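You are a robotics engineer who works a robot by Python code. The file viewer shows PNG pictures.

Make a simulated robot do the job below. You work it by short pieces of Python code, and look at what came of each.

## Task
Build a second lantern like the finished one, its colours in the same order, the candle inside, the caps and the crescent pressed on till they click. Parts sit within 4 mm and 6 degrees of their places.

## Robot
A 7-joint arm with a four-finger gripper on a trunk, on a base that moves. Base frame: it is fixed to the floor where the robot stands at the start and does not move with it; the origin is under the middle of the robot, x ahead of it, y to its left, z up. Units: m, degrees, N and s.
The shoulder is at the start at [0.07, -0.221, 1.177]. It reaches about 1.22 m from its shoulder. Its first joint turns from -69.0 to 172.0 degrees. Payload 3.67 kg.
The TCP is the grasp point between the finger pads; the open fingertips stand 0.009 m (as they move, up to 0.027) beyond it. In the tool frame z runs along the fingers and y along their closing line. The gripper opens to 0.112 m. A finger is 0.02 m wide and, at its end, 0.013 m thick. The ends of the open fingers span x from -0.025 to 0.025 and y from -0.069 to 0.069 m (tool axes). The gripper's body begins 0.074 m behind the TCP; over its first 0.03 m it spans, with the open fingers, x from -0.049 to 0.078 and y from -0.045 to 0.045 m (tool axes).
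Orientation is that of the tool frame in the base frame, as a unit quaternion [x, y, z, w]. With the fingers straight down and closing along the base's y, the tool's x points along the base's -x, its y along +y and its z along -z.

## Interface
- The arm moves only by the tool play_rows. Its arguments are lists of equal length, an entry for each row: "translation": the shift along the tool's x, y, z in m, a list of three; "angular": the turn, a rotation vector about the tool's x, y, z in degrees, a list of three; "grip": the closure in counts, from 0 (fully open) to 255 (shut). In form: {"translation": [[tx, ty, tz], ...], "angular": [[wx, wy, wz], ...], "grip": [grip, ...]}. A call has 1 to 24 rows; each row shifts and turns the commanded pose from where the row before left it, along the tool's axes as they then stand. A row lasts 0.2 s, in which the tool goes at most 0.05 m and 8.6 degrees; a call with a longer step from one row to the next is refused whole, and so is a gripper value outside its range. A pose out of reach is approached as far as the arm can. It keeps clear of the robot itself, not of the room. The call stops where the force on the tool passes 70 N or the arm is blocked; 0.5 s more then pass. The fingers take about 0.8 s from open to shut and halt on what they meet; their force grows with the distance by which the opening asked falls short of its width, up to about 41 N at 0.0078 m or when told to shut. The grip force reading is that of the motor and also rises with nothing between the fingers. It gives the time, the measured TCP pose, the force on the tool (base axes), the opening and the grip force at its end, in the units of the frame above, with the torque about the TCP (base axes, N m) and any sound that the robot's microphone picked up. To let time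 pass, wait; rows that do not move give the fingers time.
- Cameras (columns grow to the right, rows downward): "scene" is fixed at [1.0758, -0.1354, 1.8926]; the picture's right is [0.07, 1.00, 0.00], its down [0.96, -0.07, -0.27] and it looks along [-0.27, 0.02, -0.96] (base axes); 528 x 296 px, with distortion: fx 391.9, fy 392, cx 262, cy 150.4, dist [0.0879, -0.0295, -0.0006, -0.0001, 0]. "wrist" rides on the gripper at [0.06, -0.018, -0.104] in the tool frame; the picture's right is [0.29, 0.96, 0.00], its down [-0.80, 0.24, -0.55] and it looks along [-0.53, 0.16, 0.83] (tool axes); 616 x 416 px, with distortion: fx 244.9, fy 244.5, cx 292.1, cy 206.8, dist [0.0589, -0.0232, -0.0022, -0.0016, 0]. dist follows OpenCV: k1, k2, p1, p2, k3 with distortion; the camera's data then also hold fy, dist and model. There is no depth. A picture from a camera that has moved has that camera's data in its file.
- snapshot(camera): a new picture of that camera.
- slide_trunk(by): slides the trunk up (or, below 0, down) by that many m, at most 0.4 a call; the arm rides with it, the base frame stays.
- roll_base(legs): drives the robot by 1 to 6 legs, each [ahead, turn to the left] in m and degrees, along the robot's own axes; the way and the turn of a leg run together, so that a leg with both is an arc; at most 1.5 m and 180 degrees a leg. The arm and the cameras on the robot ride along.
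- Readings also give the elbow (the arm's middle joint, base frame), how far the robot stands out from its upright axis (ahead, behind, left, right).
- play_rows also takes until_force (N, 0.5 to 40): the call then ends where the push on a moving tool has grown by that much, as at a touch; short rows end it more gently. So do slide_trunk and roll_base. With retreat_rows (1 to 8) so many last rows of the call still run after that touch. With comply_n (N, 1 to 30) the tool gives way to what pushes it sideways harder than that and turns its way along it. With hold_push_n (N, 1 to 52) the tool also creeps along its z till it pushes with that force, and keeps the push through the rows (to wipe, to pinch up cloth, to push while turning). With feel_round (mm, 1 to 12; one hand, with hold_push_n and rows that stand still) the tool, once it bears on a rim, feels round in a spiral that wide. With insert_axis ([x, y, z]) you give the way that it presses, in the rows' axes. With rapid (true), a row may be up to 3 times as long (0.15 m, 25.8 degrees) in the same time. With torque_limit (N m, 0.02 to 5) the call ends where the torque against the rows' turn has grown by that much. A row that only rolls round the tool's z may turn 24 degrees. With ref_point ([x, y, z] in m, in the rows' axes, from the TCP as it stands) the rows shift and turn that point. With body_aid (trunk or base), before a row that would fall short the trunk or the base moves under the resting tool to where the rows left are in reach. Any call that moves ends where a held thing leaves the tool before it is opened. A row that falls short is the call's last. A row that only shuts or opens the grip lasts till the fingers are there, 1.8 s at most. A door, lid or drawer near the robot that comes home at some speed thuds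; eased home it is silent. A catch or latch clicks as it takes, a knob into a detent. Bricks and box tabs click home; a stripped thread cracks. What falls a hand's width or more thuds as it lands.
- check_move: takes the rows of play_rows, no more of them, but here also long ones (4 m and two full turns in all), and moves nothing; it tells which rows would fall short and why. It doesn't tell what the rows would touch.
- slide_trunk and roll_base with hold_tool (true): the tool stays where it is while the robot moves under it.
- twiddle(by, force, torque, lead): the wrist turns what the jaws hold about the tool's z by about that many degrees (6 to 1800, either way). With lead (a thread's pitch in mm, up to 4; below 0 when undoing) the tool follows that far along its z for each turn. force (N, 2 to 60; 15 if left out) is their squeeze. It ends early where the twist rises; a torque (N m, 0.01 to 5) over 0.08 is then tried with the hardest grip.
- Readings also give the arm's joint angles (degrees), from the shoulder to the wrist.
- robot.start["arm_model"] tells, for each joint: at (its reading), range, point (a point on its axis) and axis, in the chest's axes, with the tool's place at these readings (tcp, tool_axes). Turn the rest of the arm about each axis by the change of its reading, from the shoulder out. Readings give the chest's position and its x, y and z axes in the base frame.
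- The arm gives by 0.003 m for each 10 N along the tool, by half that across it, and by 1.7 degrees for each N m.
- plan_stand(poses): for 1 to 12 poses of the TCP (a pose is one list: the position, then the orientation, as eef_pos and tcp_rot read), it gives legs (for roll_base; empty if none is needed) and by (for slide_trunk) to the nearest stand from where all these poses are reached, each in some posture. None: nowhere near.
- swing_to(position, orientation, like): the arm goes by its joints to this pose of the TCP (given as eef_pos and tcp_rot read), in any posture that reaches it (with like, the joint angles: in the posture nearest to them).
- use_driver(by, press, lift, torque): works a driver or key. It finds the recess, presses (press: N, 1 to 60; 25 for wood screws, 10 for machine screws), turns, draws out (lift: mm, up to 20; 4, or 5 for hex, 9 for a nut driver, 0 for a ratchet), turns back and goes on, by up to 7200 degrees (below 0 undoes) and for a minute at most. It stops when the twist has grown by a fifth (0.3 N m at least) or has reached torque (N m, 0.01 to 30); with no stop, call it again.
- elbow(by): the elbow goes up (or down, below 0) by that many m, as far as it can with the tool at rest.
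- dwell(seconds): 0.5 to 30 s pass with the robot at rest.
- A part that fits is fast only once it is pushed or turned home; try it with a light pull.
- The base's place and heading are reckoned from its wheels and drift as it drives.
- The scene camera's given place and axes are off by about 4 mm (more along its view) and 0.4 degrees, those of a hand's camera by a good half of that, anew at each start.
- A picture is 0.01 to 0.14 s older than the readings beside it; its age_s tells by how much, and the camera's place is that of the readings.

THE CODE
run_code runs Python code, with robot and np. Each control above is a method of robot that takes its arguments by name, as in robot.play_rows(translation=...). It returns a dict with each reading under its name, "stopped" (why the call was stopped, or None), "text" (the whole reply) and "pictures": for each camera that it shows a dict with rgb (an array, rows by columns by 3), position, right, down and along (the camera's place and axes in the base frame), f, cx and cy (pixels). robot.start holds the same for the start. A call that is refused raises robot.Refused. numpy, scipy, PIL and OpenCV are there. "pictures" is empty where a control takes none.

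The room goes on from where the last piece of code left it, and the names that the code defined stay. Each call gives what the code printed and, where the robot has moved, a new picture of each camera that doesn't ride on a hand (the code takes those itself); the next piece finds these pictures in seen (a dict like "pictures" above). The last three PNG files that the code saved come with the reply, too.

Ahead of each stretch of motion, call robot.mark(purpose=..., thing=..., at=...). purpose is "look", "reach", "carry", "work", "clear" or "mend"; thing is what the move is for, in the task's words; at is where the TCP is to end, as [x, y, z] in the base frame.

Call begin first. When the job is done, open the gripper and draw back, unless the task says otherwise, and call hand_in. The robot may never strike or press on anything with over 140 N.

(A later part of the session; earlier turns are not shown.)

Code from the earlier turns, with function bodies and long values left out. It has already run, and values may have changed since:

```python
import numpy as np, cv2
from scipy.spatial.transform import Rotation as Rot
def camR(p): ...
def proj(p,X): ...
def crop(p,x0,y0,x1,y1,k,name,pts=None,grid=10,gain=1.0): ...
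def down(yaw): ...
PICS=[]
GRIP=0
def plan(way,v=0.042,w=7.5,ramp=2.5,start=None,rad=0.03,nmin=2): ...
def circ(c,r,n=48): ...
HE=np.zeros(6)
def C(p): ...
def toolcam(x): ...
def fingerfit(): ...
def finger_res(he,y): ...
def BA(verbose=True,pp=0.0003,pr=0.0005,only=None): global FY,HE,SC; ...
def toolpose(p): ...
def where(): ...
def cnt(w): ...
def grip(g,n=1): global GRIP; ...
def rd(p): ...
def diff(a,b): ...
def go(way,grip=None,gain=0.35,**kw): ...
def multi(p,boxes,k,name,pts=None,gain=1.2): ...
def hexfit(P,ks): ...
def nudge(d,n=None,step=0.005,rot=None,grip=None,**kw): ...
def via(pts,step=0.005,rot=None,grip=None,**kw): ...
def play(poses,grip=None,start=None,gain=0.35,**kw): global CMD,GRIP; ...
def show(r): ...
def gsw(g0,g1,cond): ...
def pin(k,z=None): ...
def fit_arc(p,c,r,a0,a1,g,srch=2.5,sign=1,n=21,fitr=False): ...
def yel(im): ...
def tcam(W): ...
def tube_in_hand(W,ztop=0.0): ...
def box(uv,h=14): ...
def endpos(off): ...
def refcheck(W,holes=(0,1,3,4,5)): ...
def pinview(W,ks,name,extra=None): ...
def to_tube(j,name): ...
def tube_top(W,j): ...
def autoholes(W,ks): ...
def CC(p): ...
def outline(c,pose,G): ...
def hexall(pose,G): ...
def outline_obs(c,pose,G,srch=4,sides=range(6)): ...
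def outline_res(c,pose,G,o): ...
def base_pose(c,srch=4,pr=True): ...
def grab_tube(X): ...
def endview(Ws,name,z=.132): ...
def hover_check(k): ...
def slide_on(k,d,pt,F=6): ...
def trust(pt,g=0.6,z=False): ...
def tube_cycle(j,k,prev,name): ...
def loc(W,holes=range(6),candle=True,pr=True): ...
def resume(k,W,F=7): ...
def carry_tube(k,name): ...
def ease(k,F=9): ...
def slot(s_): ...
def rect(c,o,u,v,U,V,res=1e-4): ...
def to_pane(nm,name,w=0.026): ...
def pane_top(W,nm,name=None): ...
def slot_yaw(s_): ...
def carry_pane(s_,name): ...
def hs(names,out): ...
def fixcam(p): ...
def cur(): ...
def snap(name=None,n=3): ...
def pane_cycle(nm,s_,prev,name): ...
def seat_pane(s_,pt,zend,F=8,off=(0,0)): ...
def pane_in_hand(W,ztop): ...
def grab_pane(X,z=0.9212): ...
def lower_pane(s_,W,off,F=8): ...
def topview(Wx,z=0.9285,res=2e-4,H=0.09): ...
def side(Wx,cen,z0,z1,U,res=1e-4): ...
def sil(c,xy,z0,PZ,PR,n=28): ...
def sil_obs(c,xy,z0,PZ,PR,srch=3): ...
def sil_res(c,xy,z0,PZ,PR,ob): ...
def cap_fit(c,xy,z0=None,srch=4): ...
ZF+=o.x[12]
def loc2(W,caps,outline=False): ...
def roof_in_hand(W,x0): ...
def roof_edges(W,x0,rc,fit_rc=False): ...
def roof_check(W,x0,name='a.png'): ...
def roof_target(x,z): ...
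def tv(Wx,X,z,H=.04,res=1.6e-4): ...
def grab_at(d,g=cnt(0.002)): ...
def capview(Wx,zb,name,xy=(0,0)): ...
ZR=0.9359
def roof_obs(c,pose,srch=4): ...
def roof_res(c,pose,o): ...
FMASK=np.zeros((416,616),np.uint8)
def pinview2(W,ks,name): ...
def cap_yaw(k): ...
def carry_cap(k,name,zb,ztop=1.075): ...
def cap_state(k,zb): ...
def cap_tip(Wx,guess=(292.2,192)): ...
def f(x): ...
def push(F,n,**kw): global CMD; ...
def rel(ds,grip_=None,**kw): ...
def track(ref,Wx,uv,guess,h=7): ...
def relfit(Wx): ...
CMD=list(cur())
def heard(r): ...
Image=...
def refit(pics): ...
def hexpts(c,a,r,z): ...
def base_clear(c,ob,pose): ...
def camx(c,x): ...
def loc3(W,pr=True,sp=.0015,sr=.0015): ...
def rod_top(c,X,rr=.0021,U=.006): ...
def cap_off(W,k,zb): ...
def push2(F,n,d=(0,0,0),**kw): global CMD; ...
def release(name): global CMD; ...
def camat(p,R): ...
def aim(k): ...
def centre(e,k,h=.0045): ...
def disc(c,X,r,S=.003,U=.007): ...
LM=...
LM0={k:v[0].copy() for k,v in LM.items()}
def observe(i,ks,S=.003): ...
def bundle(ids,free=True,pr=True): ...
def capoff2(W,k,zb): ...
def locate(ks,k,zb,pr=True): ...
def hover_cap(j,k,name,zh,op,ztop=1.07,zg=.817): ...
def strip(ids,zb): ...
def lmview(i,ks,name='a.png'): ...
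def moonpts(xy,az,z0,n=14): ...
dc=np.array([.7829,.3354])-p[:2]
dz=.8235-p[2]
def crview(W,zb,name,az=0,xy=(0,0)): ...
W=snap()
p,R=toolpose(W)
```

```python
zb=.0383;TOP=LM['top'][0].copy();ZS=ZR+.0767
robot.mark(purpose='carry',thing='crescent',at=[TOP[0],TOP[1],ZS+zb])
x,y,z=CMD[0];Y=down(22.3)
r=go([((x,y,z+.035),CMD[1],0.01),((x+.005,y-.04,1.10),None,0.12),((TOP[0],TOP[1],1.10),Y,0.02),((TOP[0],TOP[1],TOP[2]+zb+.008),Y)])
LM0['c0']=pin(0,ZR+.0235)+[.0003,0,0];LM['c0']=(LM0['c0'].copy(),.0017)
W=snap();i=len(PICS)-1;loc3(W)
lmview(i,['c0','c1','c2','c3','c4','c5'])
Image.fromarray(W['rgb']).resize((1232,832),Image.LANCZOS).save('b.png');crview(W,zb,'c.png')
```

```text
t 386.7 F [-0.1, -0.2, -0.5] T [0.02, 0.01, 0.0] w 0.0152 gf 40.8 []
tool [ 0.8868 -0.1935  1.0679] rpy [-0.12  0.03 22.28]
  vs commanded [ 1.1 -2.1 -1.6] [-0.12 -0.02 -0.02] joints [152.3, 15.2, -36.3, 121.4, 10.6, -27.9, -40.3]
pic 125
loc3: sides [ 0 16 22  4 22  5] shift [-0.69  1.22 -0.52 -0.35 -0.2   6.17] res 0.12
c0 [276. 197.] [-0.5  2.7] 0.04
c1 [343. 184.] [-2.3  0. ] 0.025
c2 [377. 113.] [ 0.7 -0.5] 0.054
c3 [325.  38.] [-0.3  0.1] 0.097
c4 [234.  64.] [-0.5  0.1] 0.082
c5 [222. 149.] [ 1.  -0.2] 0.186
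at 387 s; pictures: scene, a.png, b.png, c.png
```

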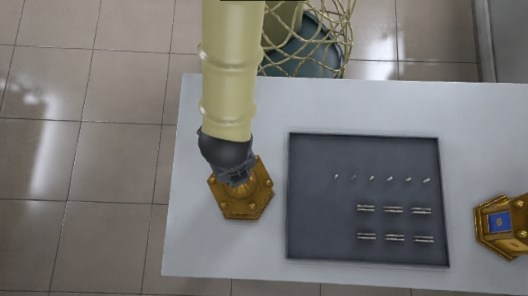

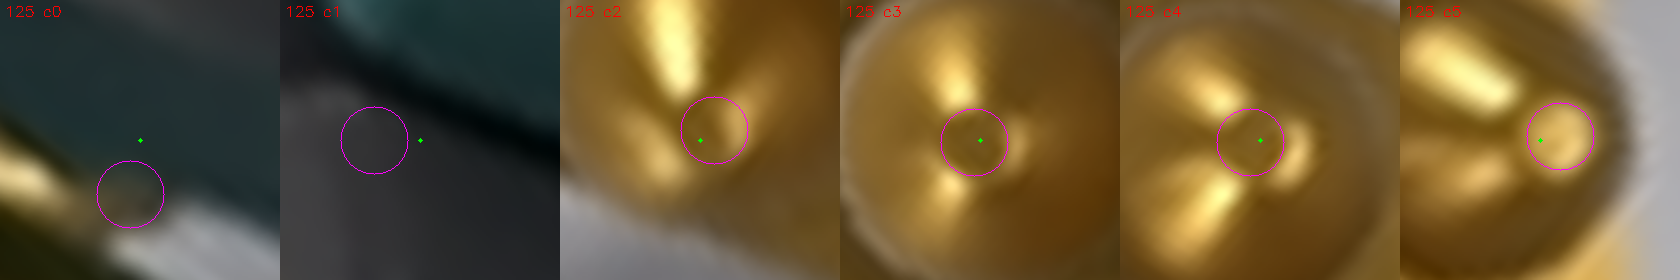

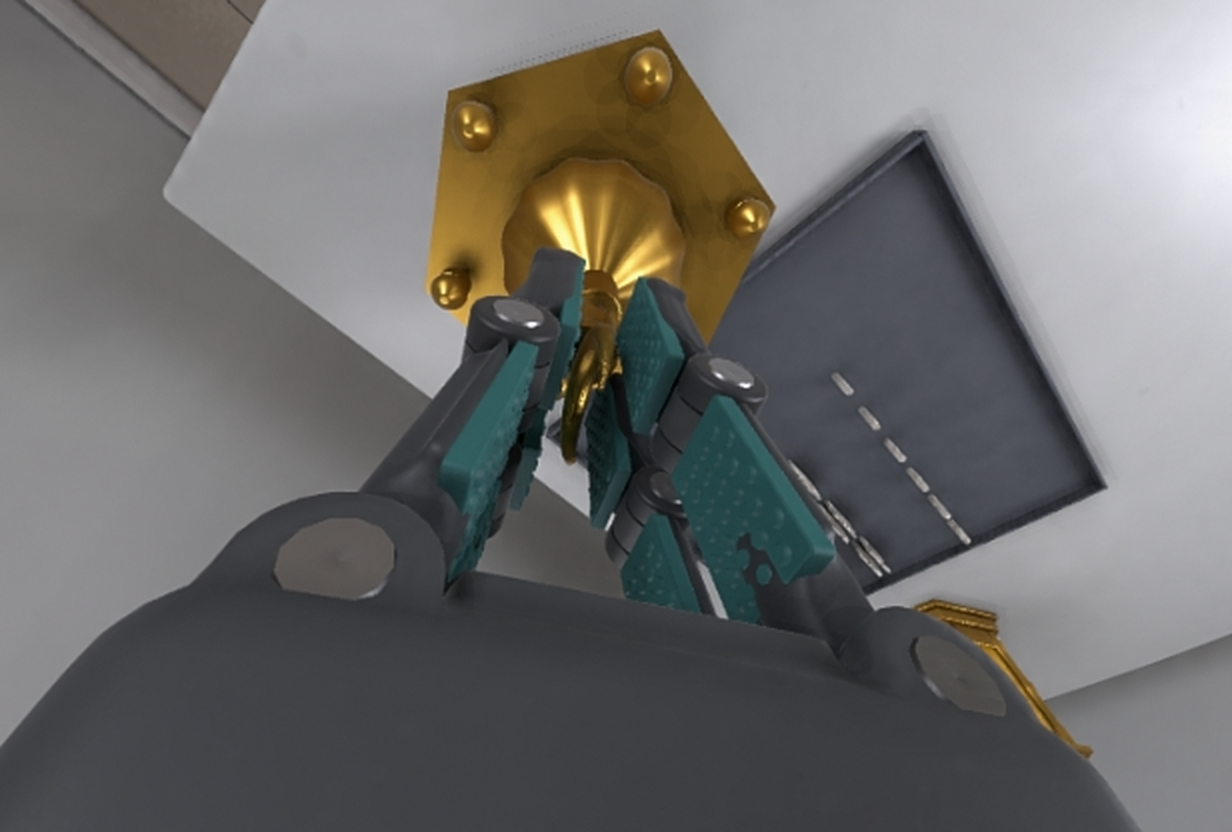

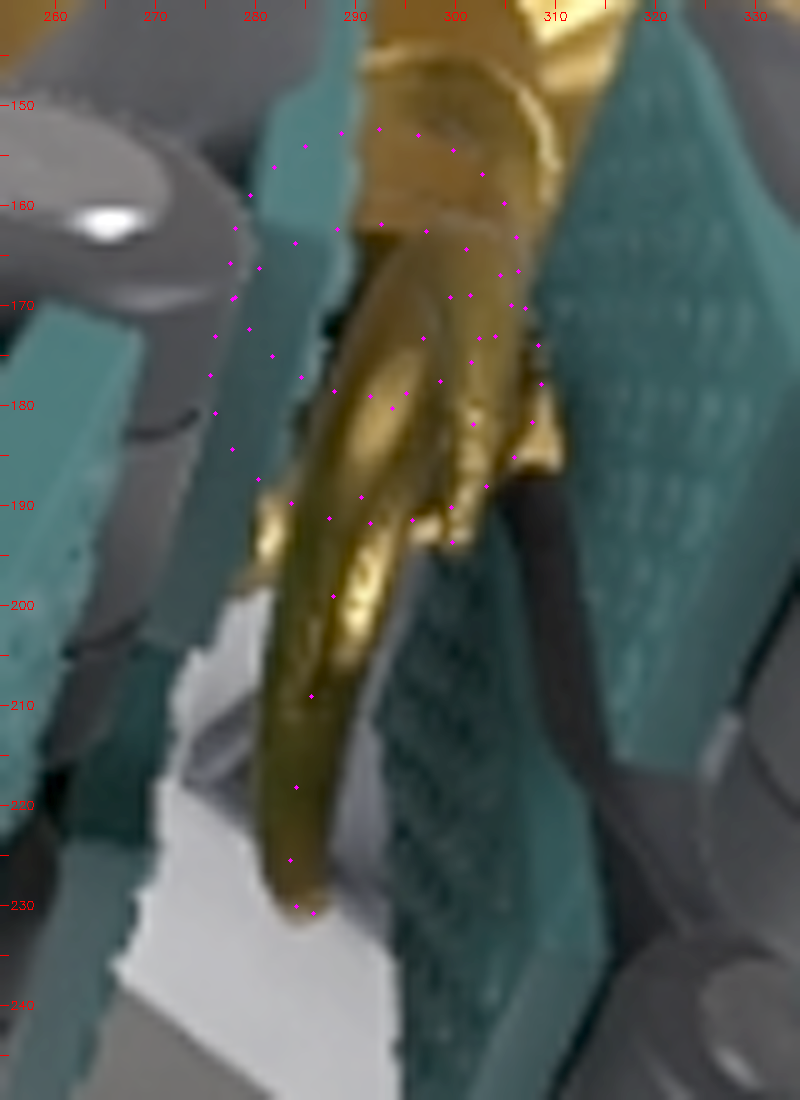

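```python
observe(125,['c3','c4','c5']);bundle([125],False)
def croff(W):
    c=W['cam_true'];tcv=toolcam(HE);Rt=Rot.from_matrix(camR(c)@camR(tcv).T);tp=c['position']-Rt.apply(tcv['position']);b=tp+Rt.apply([0,0,zb])
    print('crescent end - pin top',np.round((b-TOP)*1e3,2),'over stem',round((b[2]-ZS)*1e3,1),'rpy',np.round(Rt.as_euler('xyz',degrees=True),2))
    crop(W,275,125,325,175,16,'a.png',pts=proj(c,circ([TOP[0],TOP[1],ZS],.009,36)),grid=5,gain=1.2);return b-TOP
e=croff(W)
```

```text
125 shift [-0.9  1.3 -0.3 -0.4  0.2  7.7] res {'c3': [-0.2, 0.3], 'c4': [-0.4, 0.3], 'c5': [0.7, -0.8]}
crescent end - pin top [ 1.69 -3.11  6.69] over stem 17.2 rpy [-179.86   -0.04 -157.28]
at 387 s; pictures: a.png
```

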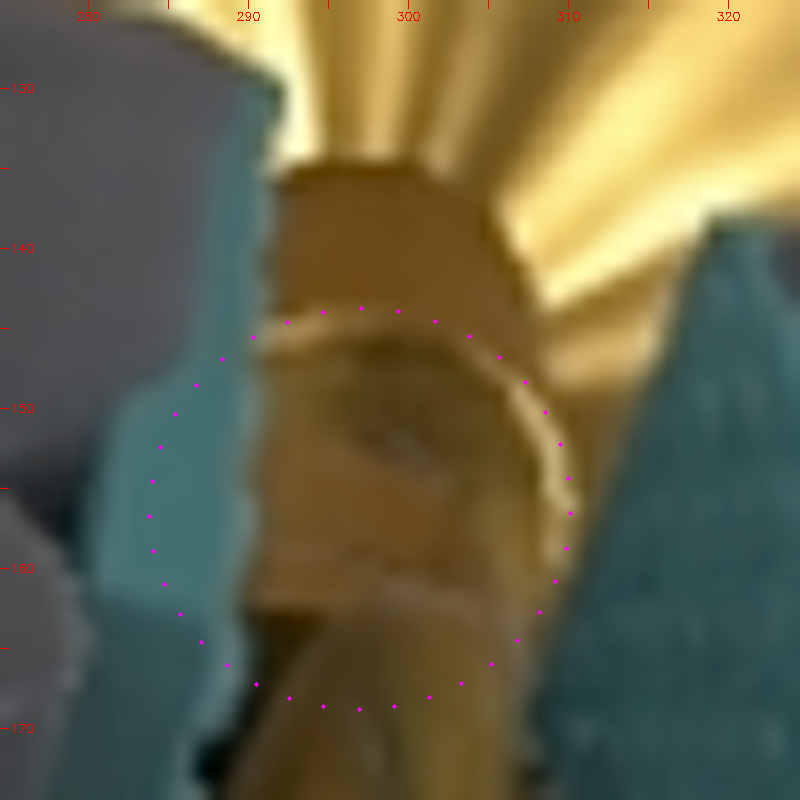

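```python
d=np.array([-e[0],-e[1],-.0015])*[.92,.92,1]
r=rel([d*.6,d*.4],gain=0)
W=snap();i=len(PICS)-1;loc3(W,False);observe(i,['c3','c4','c5']);bundle([i],False);e=croff(W)
```

```text
t 388.0 F [0.3, 0.4, -0.4] T [-0.02, 0.02, -0.02] w 0.0152 gf 40.9 []
tool [ 0.8848 -0.1903  1.0674] rpy [-0.19 -0.05 22.28]
  vs commanded [ 0.5 -1.4 -0.3] [-0.14 -0.11 -0.02] joints [152.2, 15.0, -36.0, 121.6, 10.7, -27.8, -40.0]
pic 126
126 shift [-1.5 -0.3 -0.2 -0.6  0.1  3.3] res {'c3': [1.3, 5.2], 'c4': [-5.3, 0.7], 'c5': [0.4, -0.8]}
crescent end - pin top [0.49 1.4  6.13] over stem 16.7 rpy [-179.78    0.03 -157.53]
at 388 s; pictures: scene, a.png
```

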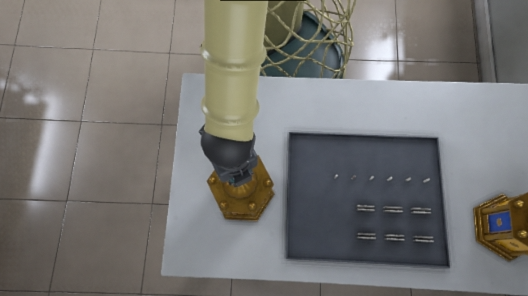

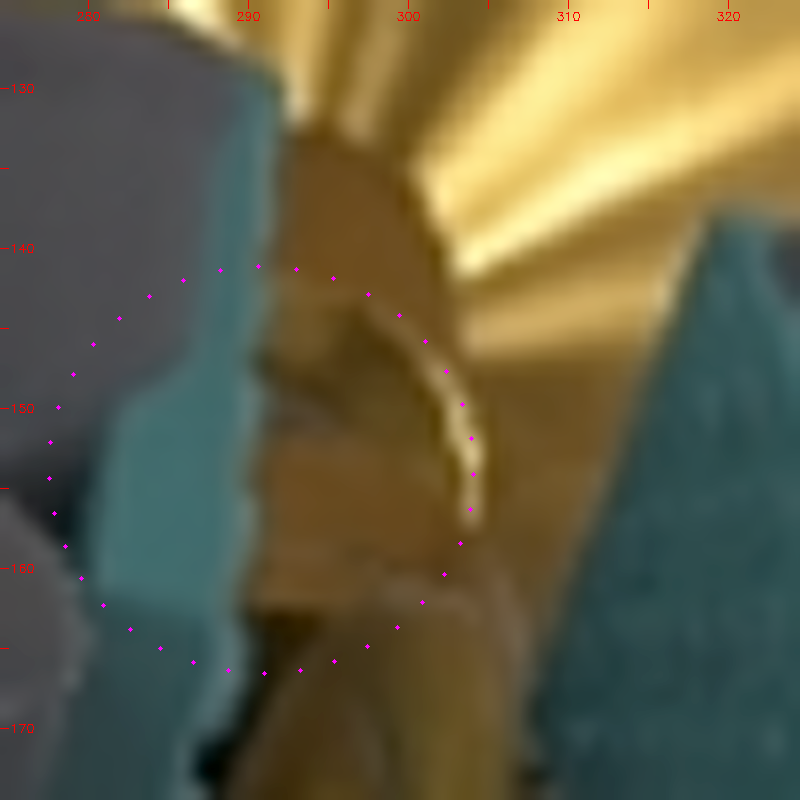

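```python
robot.mark(purpose='work',thing='crescent',at=[TOP[0],TOP[1],ZS+zb])
r=push2(15,13,(-.0004,-.0011))
W=snap();i=len(PICS)-1;loc3(W);e=croff(W);crview(W,zb,'c.png')
```

```text
t 390.8 F [0.3, 0.9, 14.1] T [0.08, 0.1, -0.02] w 0.0152 gf 41.1 ['mean force: [0.26, 0.26, 10.28]', 'heard: snap']
tool [ 0.8849 -0.1911  1.0503] rpy [-0.09 -0.14 22.16]
pic 127
loc3: sides [ 0 15 22  5 22  6] shift [-1.29  0.27 -0.23  0.08 -0.1   7.13] res 0.12
crescent end - pin top [  0.31   0.32 -10.97] over stem -0.4 rpy [-179.91    0.15 -157.43]
at 391 s; pictures: scene, a.png, c.png
```

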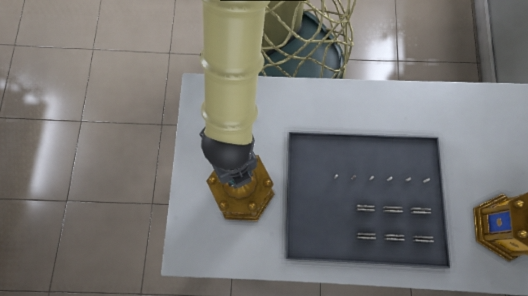

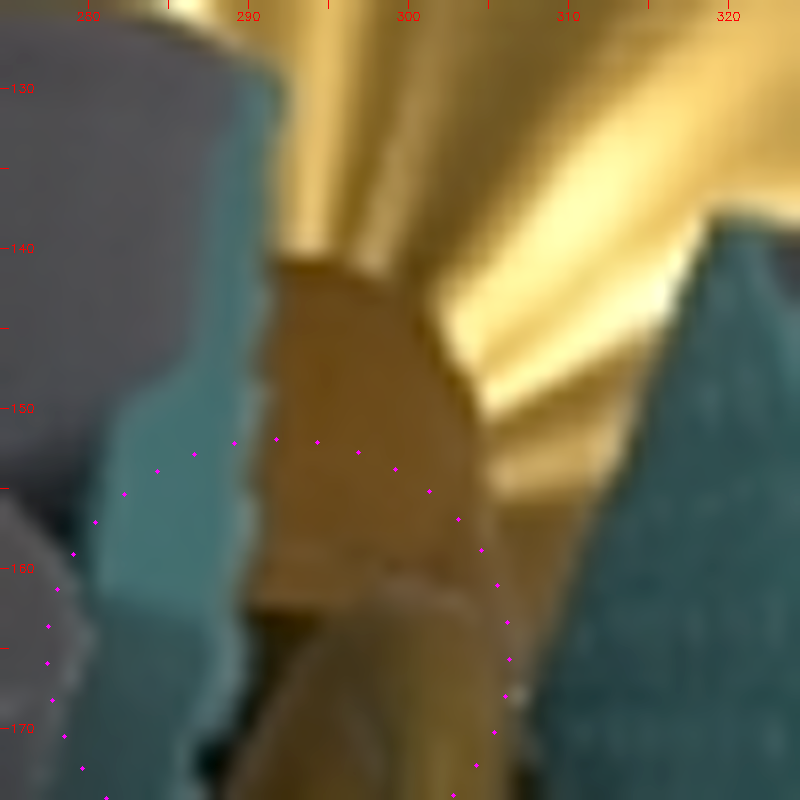

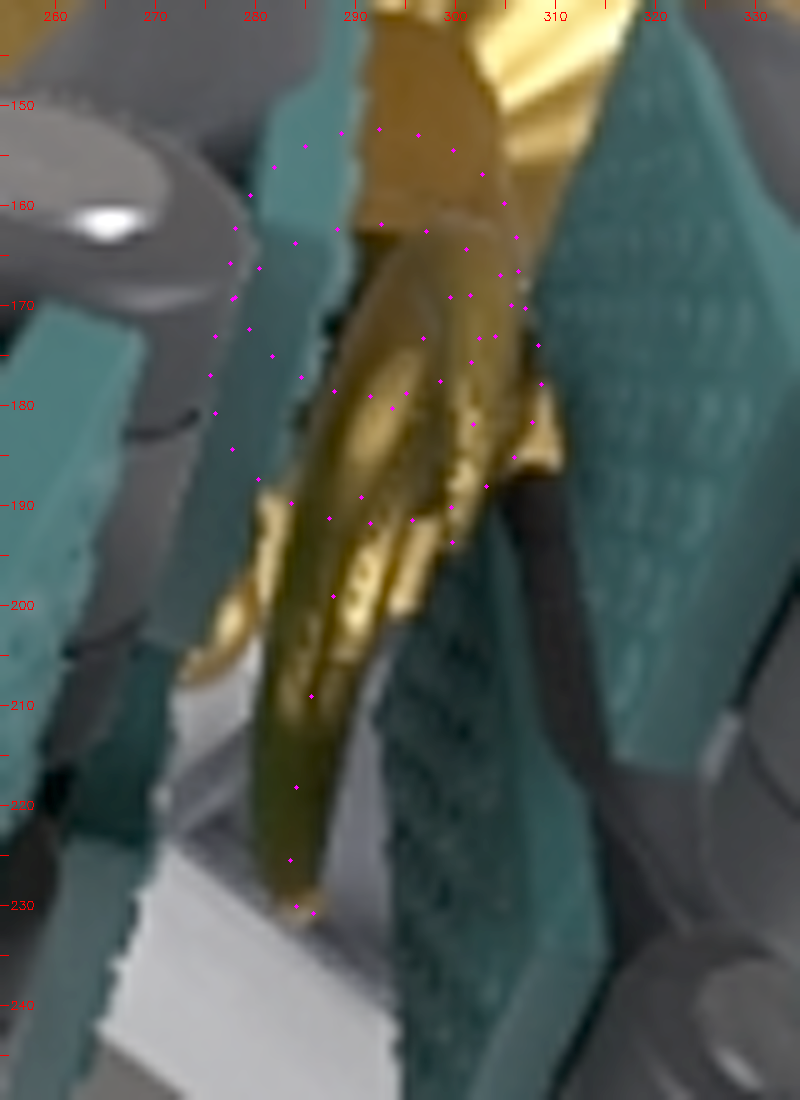

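```python
r=rel([(0,0,.004),(0,0,.0026),(0,0,0),(0,0,0)],gain=0)
```

```text
t 391.7 F [-0.4, 0.9, -1.8] T [0.1, 0.03, 0.0] w 0.0152 gf 40.6 ['mean force: [-0.73, 0.97, -1.23]']
tool [ 0.8863 -0.1918  1.051 ] rpy [-0.01 -0.01 22.26]
  vs commanded [ 2.4 -1.9 -5.8] [ 0.01 -0.02 -0.04] joints [151.0, 16.4, -35.5, 121.5, 10.6, -26.1, -40.1]
at 392 s; pictures: scene
```

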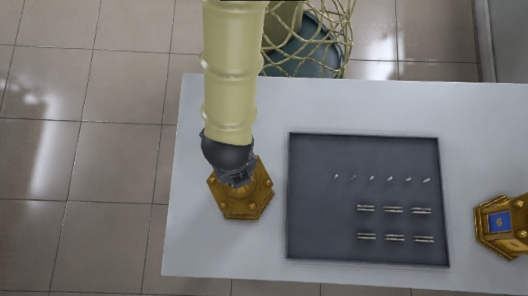

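```python
LP=np.array([[TOP[0],TOP[1],1.064],[TOP[0],TOP[1],ZS]]+[pin(k,ZR+.02) for k in range(6)]+[pin(k,.79) for k in range(6)])
for pos in ((.74,-.03,1.12),(.72,-.1,1.12),(.70,-.15,1.12),(.80,0,1.12),(.78,-.05,1.13),(.72,-.05,1.13),(.75,-.33,1.13)):
    for yw in (22.3,0):
        q=proj(camat(pos,down(yw)),LP);ok=[0<u<616 and 0<v<416 and not FMASK[int(v),int(u)] for u,v in q];print(pos,yw,sum(ok),''.join(str(int(o)) for o in ok),np.round(q[0]),np.round(q.min(0)),np.round(q.max(0)))
```

```text
(0.74, -0.03, 1.12) 22.3 13 01111111111111 [-28. 168.] [-28.  46.] [195. 179.]
(0.74, -0.03, 1.12) 0 14 11111111111111 [ 63. 255.] [ 63. 105.] [219. 255.]
(0.72, -0.1, 1.12) 22.3 14 11111111111111 [ 77. 236.] [77. 92.] [228. 236.]
(0.72, -0.1, 1.12) 0 5 00000110000111 [151. 284.] [134. 130.] [254. 284.]
(0.7, -0.15, 1.12) 22.3 8 01000111100111 [131. 275.] [125. 123.] [246. 275.]
(0.7, -0.15, 1.12) 0 2 00000010000010 [202. 305.] [176. 149.] [276. 305.]
(0.8, 0, 1.12) 22.3 9 01111001111001 [-73.  61.] [-73. -53.] [195. 123.]
(0.8, 0, 1.12) 0 13 01111111111111 [ -0. 188.] [-0. 56.] [206. 192.]
(0.78, -0.05, 1.13) 22.3 14 11111111111111 [ 29. 137.] [29. 24.] [221. 162.]
(0.78, -0.05, 1.13) 0 14 11111111111111 [ 91. 218.] [87. 82.] [235. 218.]
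(0.72, -0.05, 1.13) 22.3 14 11111111111111 [ 14. 196.] [14. 68.] [203. 196.]
(0.72, -0.05, 1.13) 0 11 11001111101111 [ 99. 267.] [ 95. 119.] [230. 267.]
(0.75, -0.33, 1.13) 22.3 0 00000000000000 [311. 311.] [263. 162.] [351. 311.]
(0.75, -0.33, 1.13) 0 2 00001000001000 [377. 299.] [307. 149.] [400. 299.]
at 392 s; pictures: none, as the robot has not moved
```

```python
p,R=cur();CMD=[np.array([p[0],p[1],p[2]+.0005]),CMD[1]]
END=(.74,-.075,1.13);robot.mark(purpose='clear',thing='crescent',at=list(END))
x,y,z=CMD[0]
ps=plan([((x,y,1.135),CMD[1],0.022),(END,CMD[1])],start=tuple(CMD))
ps=[(CMD[0].copy(),CMD[1])]+ps
g=[cnt(.04) if np.hypot(q[0]-x,q[1]-y)<.02 else 0 for q,_ in ps]
r=play(ps,g);print('heard:',heard(r))
W=snap();c=C(W);Image.fromarray(W['rgb']).resize((1232,832),Image.LANCZOS).save('b.png')
q=proj(c,LP);x0,y0=np.maximum(q.min(0)-30,0).astype(int);x1,y1=(q.max(0)+30).astype(int)
crop(W,x0,y0,x1,y1,5,'a.png',grid=0,gain=1.2)
```

```text
t 394.4 F [0.7, -0.5, -0.1] T [0.01, 0.0, 0.0] w 0.1119 gf 0.1 []
tool [ 0.7392 -0.0769  1.1293] rpy [ 0.12  0.   22.22]
  vs commanded [-0.8 -1.9 -0.7] [ 0.13  0.05 -0.07] joints [164.5, 0.0, -27.4, 140.3, 16.1, -26.8, -33.1]
heard: 
pic 128
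at 394 s; pictures: scene, b.png, a.png
```

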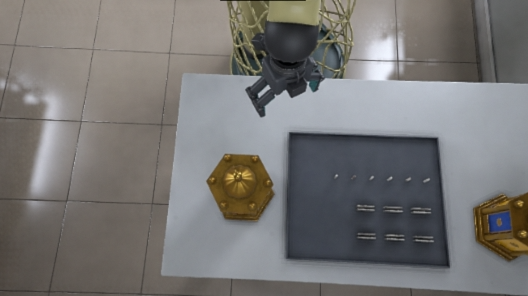

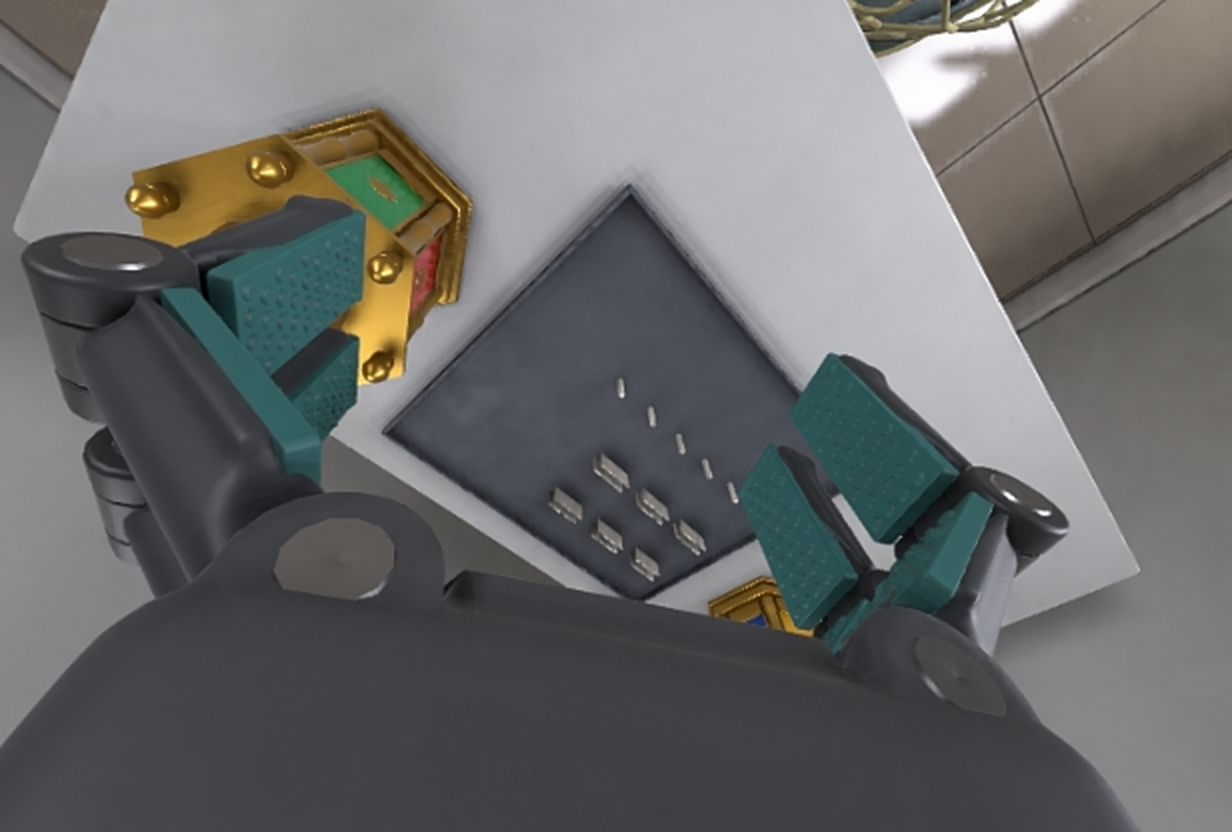

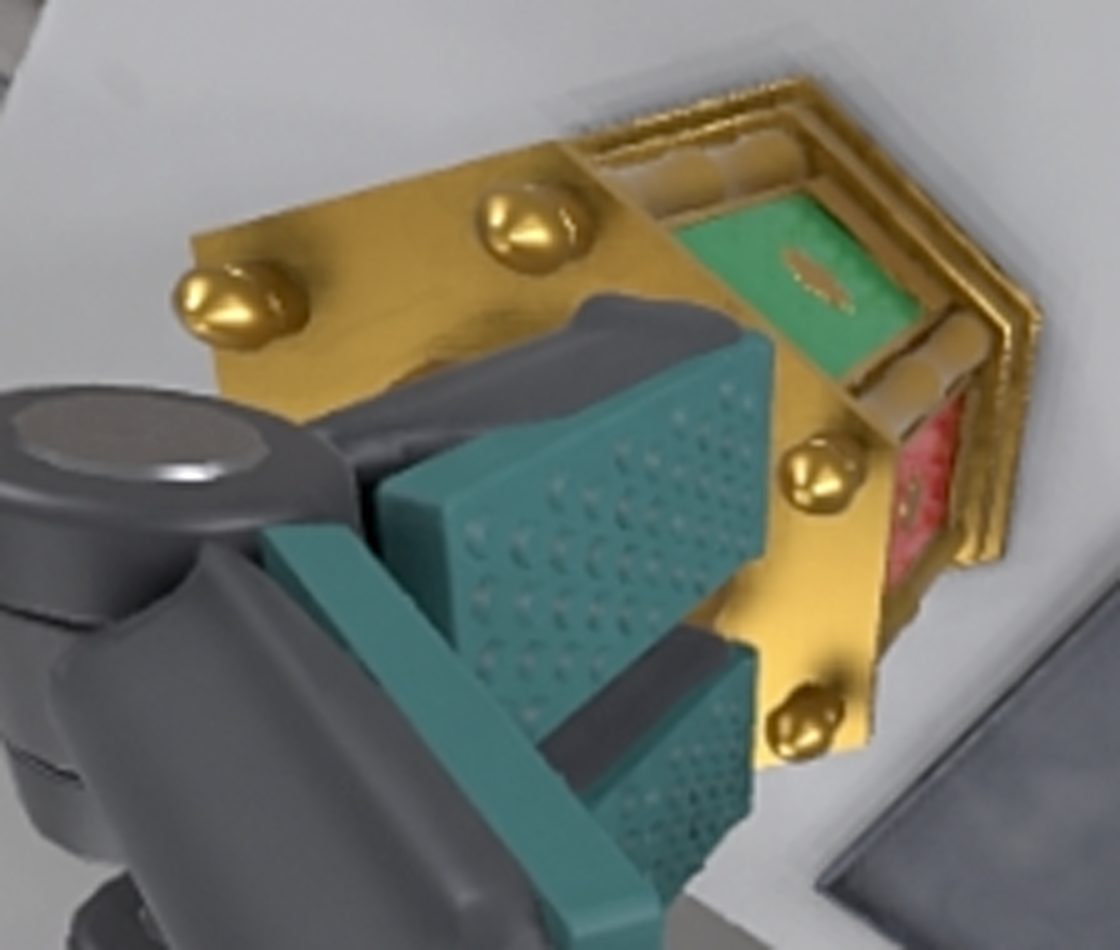

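```python
S_=[robot.snapshot(camera='scene')['pictures']['scene'] for _ in range(6)]
S=dict(S_[0]);S['rgb']=np.mean([s_['rgb'] for s_ in S_],0).round().astype(np.uint8)
try: S.update(fixcam(S))
except Exception as ex: print(ex)
cs=C(S)
pts=proj(cs,np.vstack([moonpts(TOP,22.3,ZS,8)[[0,1,-2,-1]],[pin(k,ZR+.0235) for k in range(6)]]))
crop(S,198,143,284,229,10,'t1.bmp',grid=0,gain=1.2);crop(S,198,143,284,229,10,'t2.bmp',grid=0,gain=1.2,pts=pts)
Image.fromarray(np.hstack([np.array(Image.open(n)) for n in('t1.bmp','t2.bmp')])).save('a.png')
Image.fromarray(S['rgb']).resize((1584,888),Image.LANCZOS).save('b.png')
```

```text
at 394 s; pictures: a.png, b.png
```

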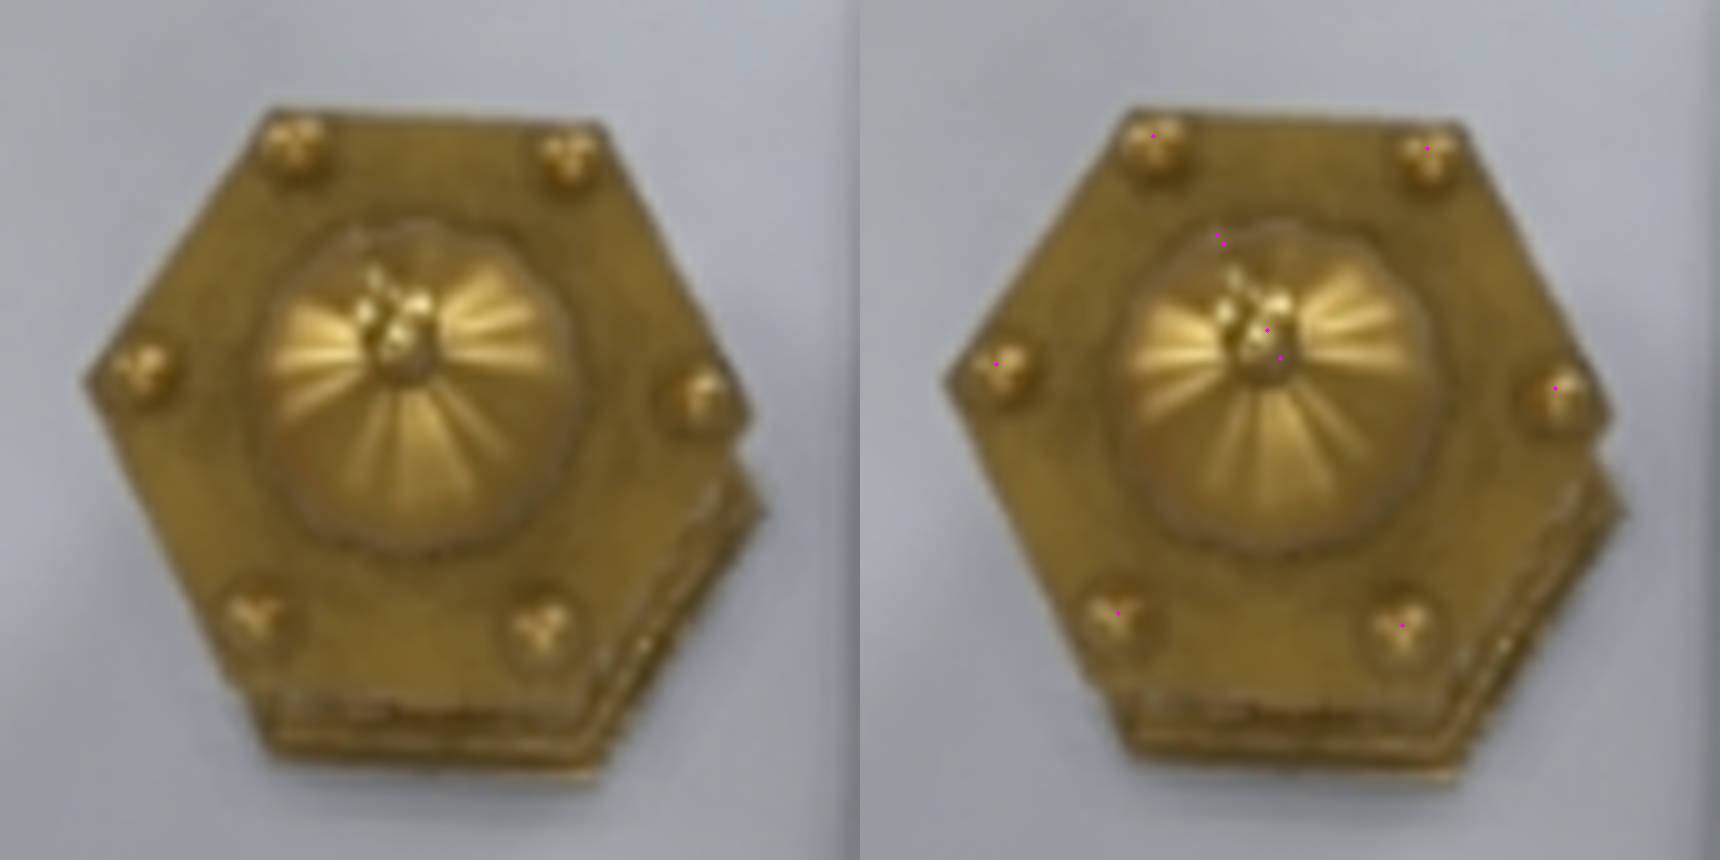

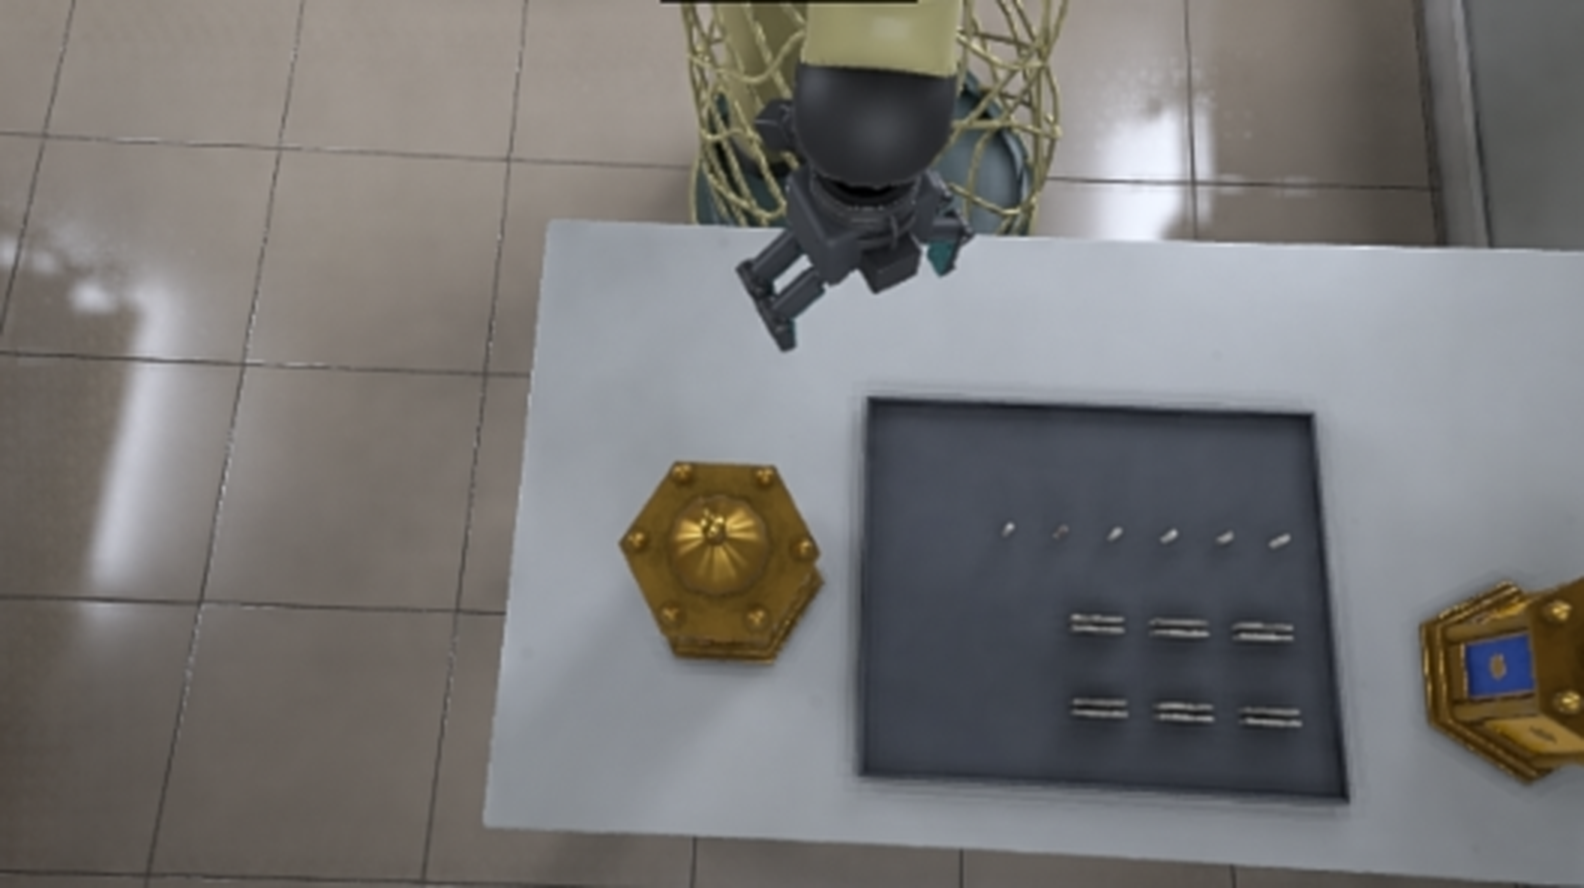

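Request:
hand_in()

```text
Handed in.
```

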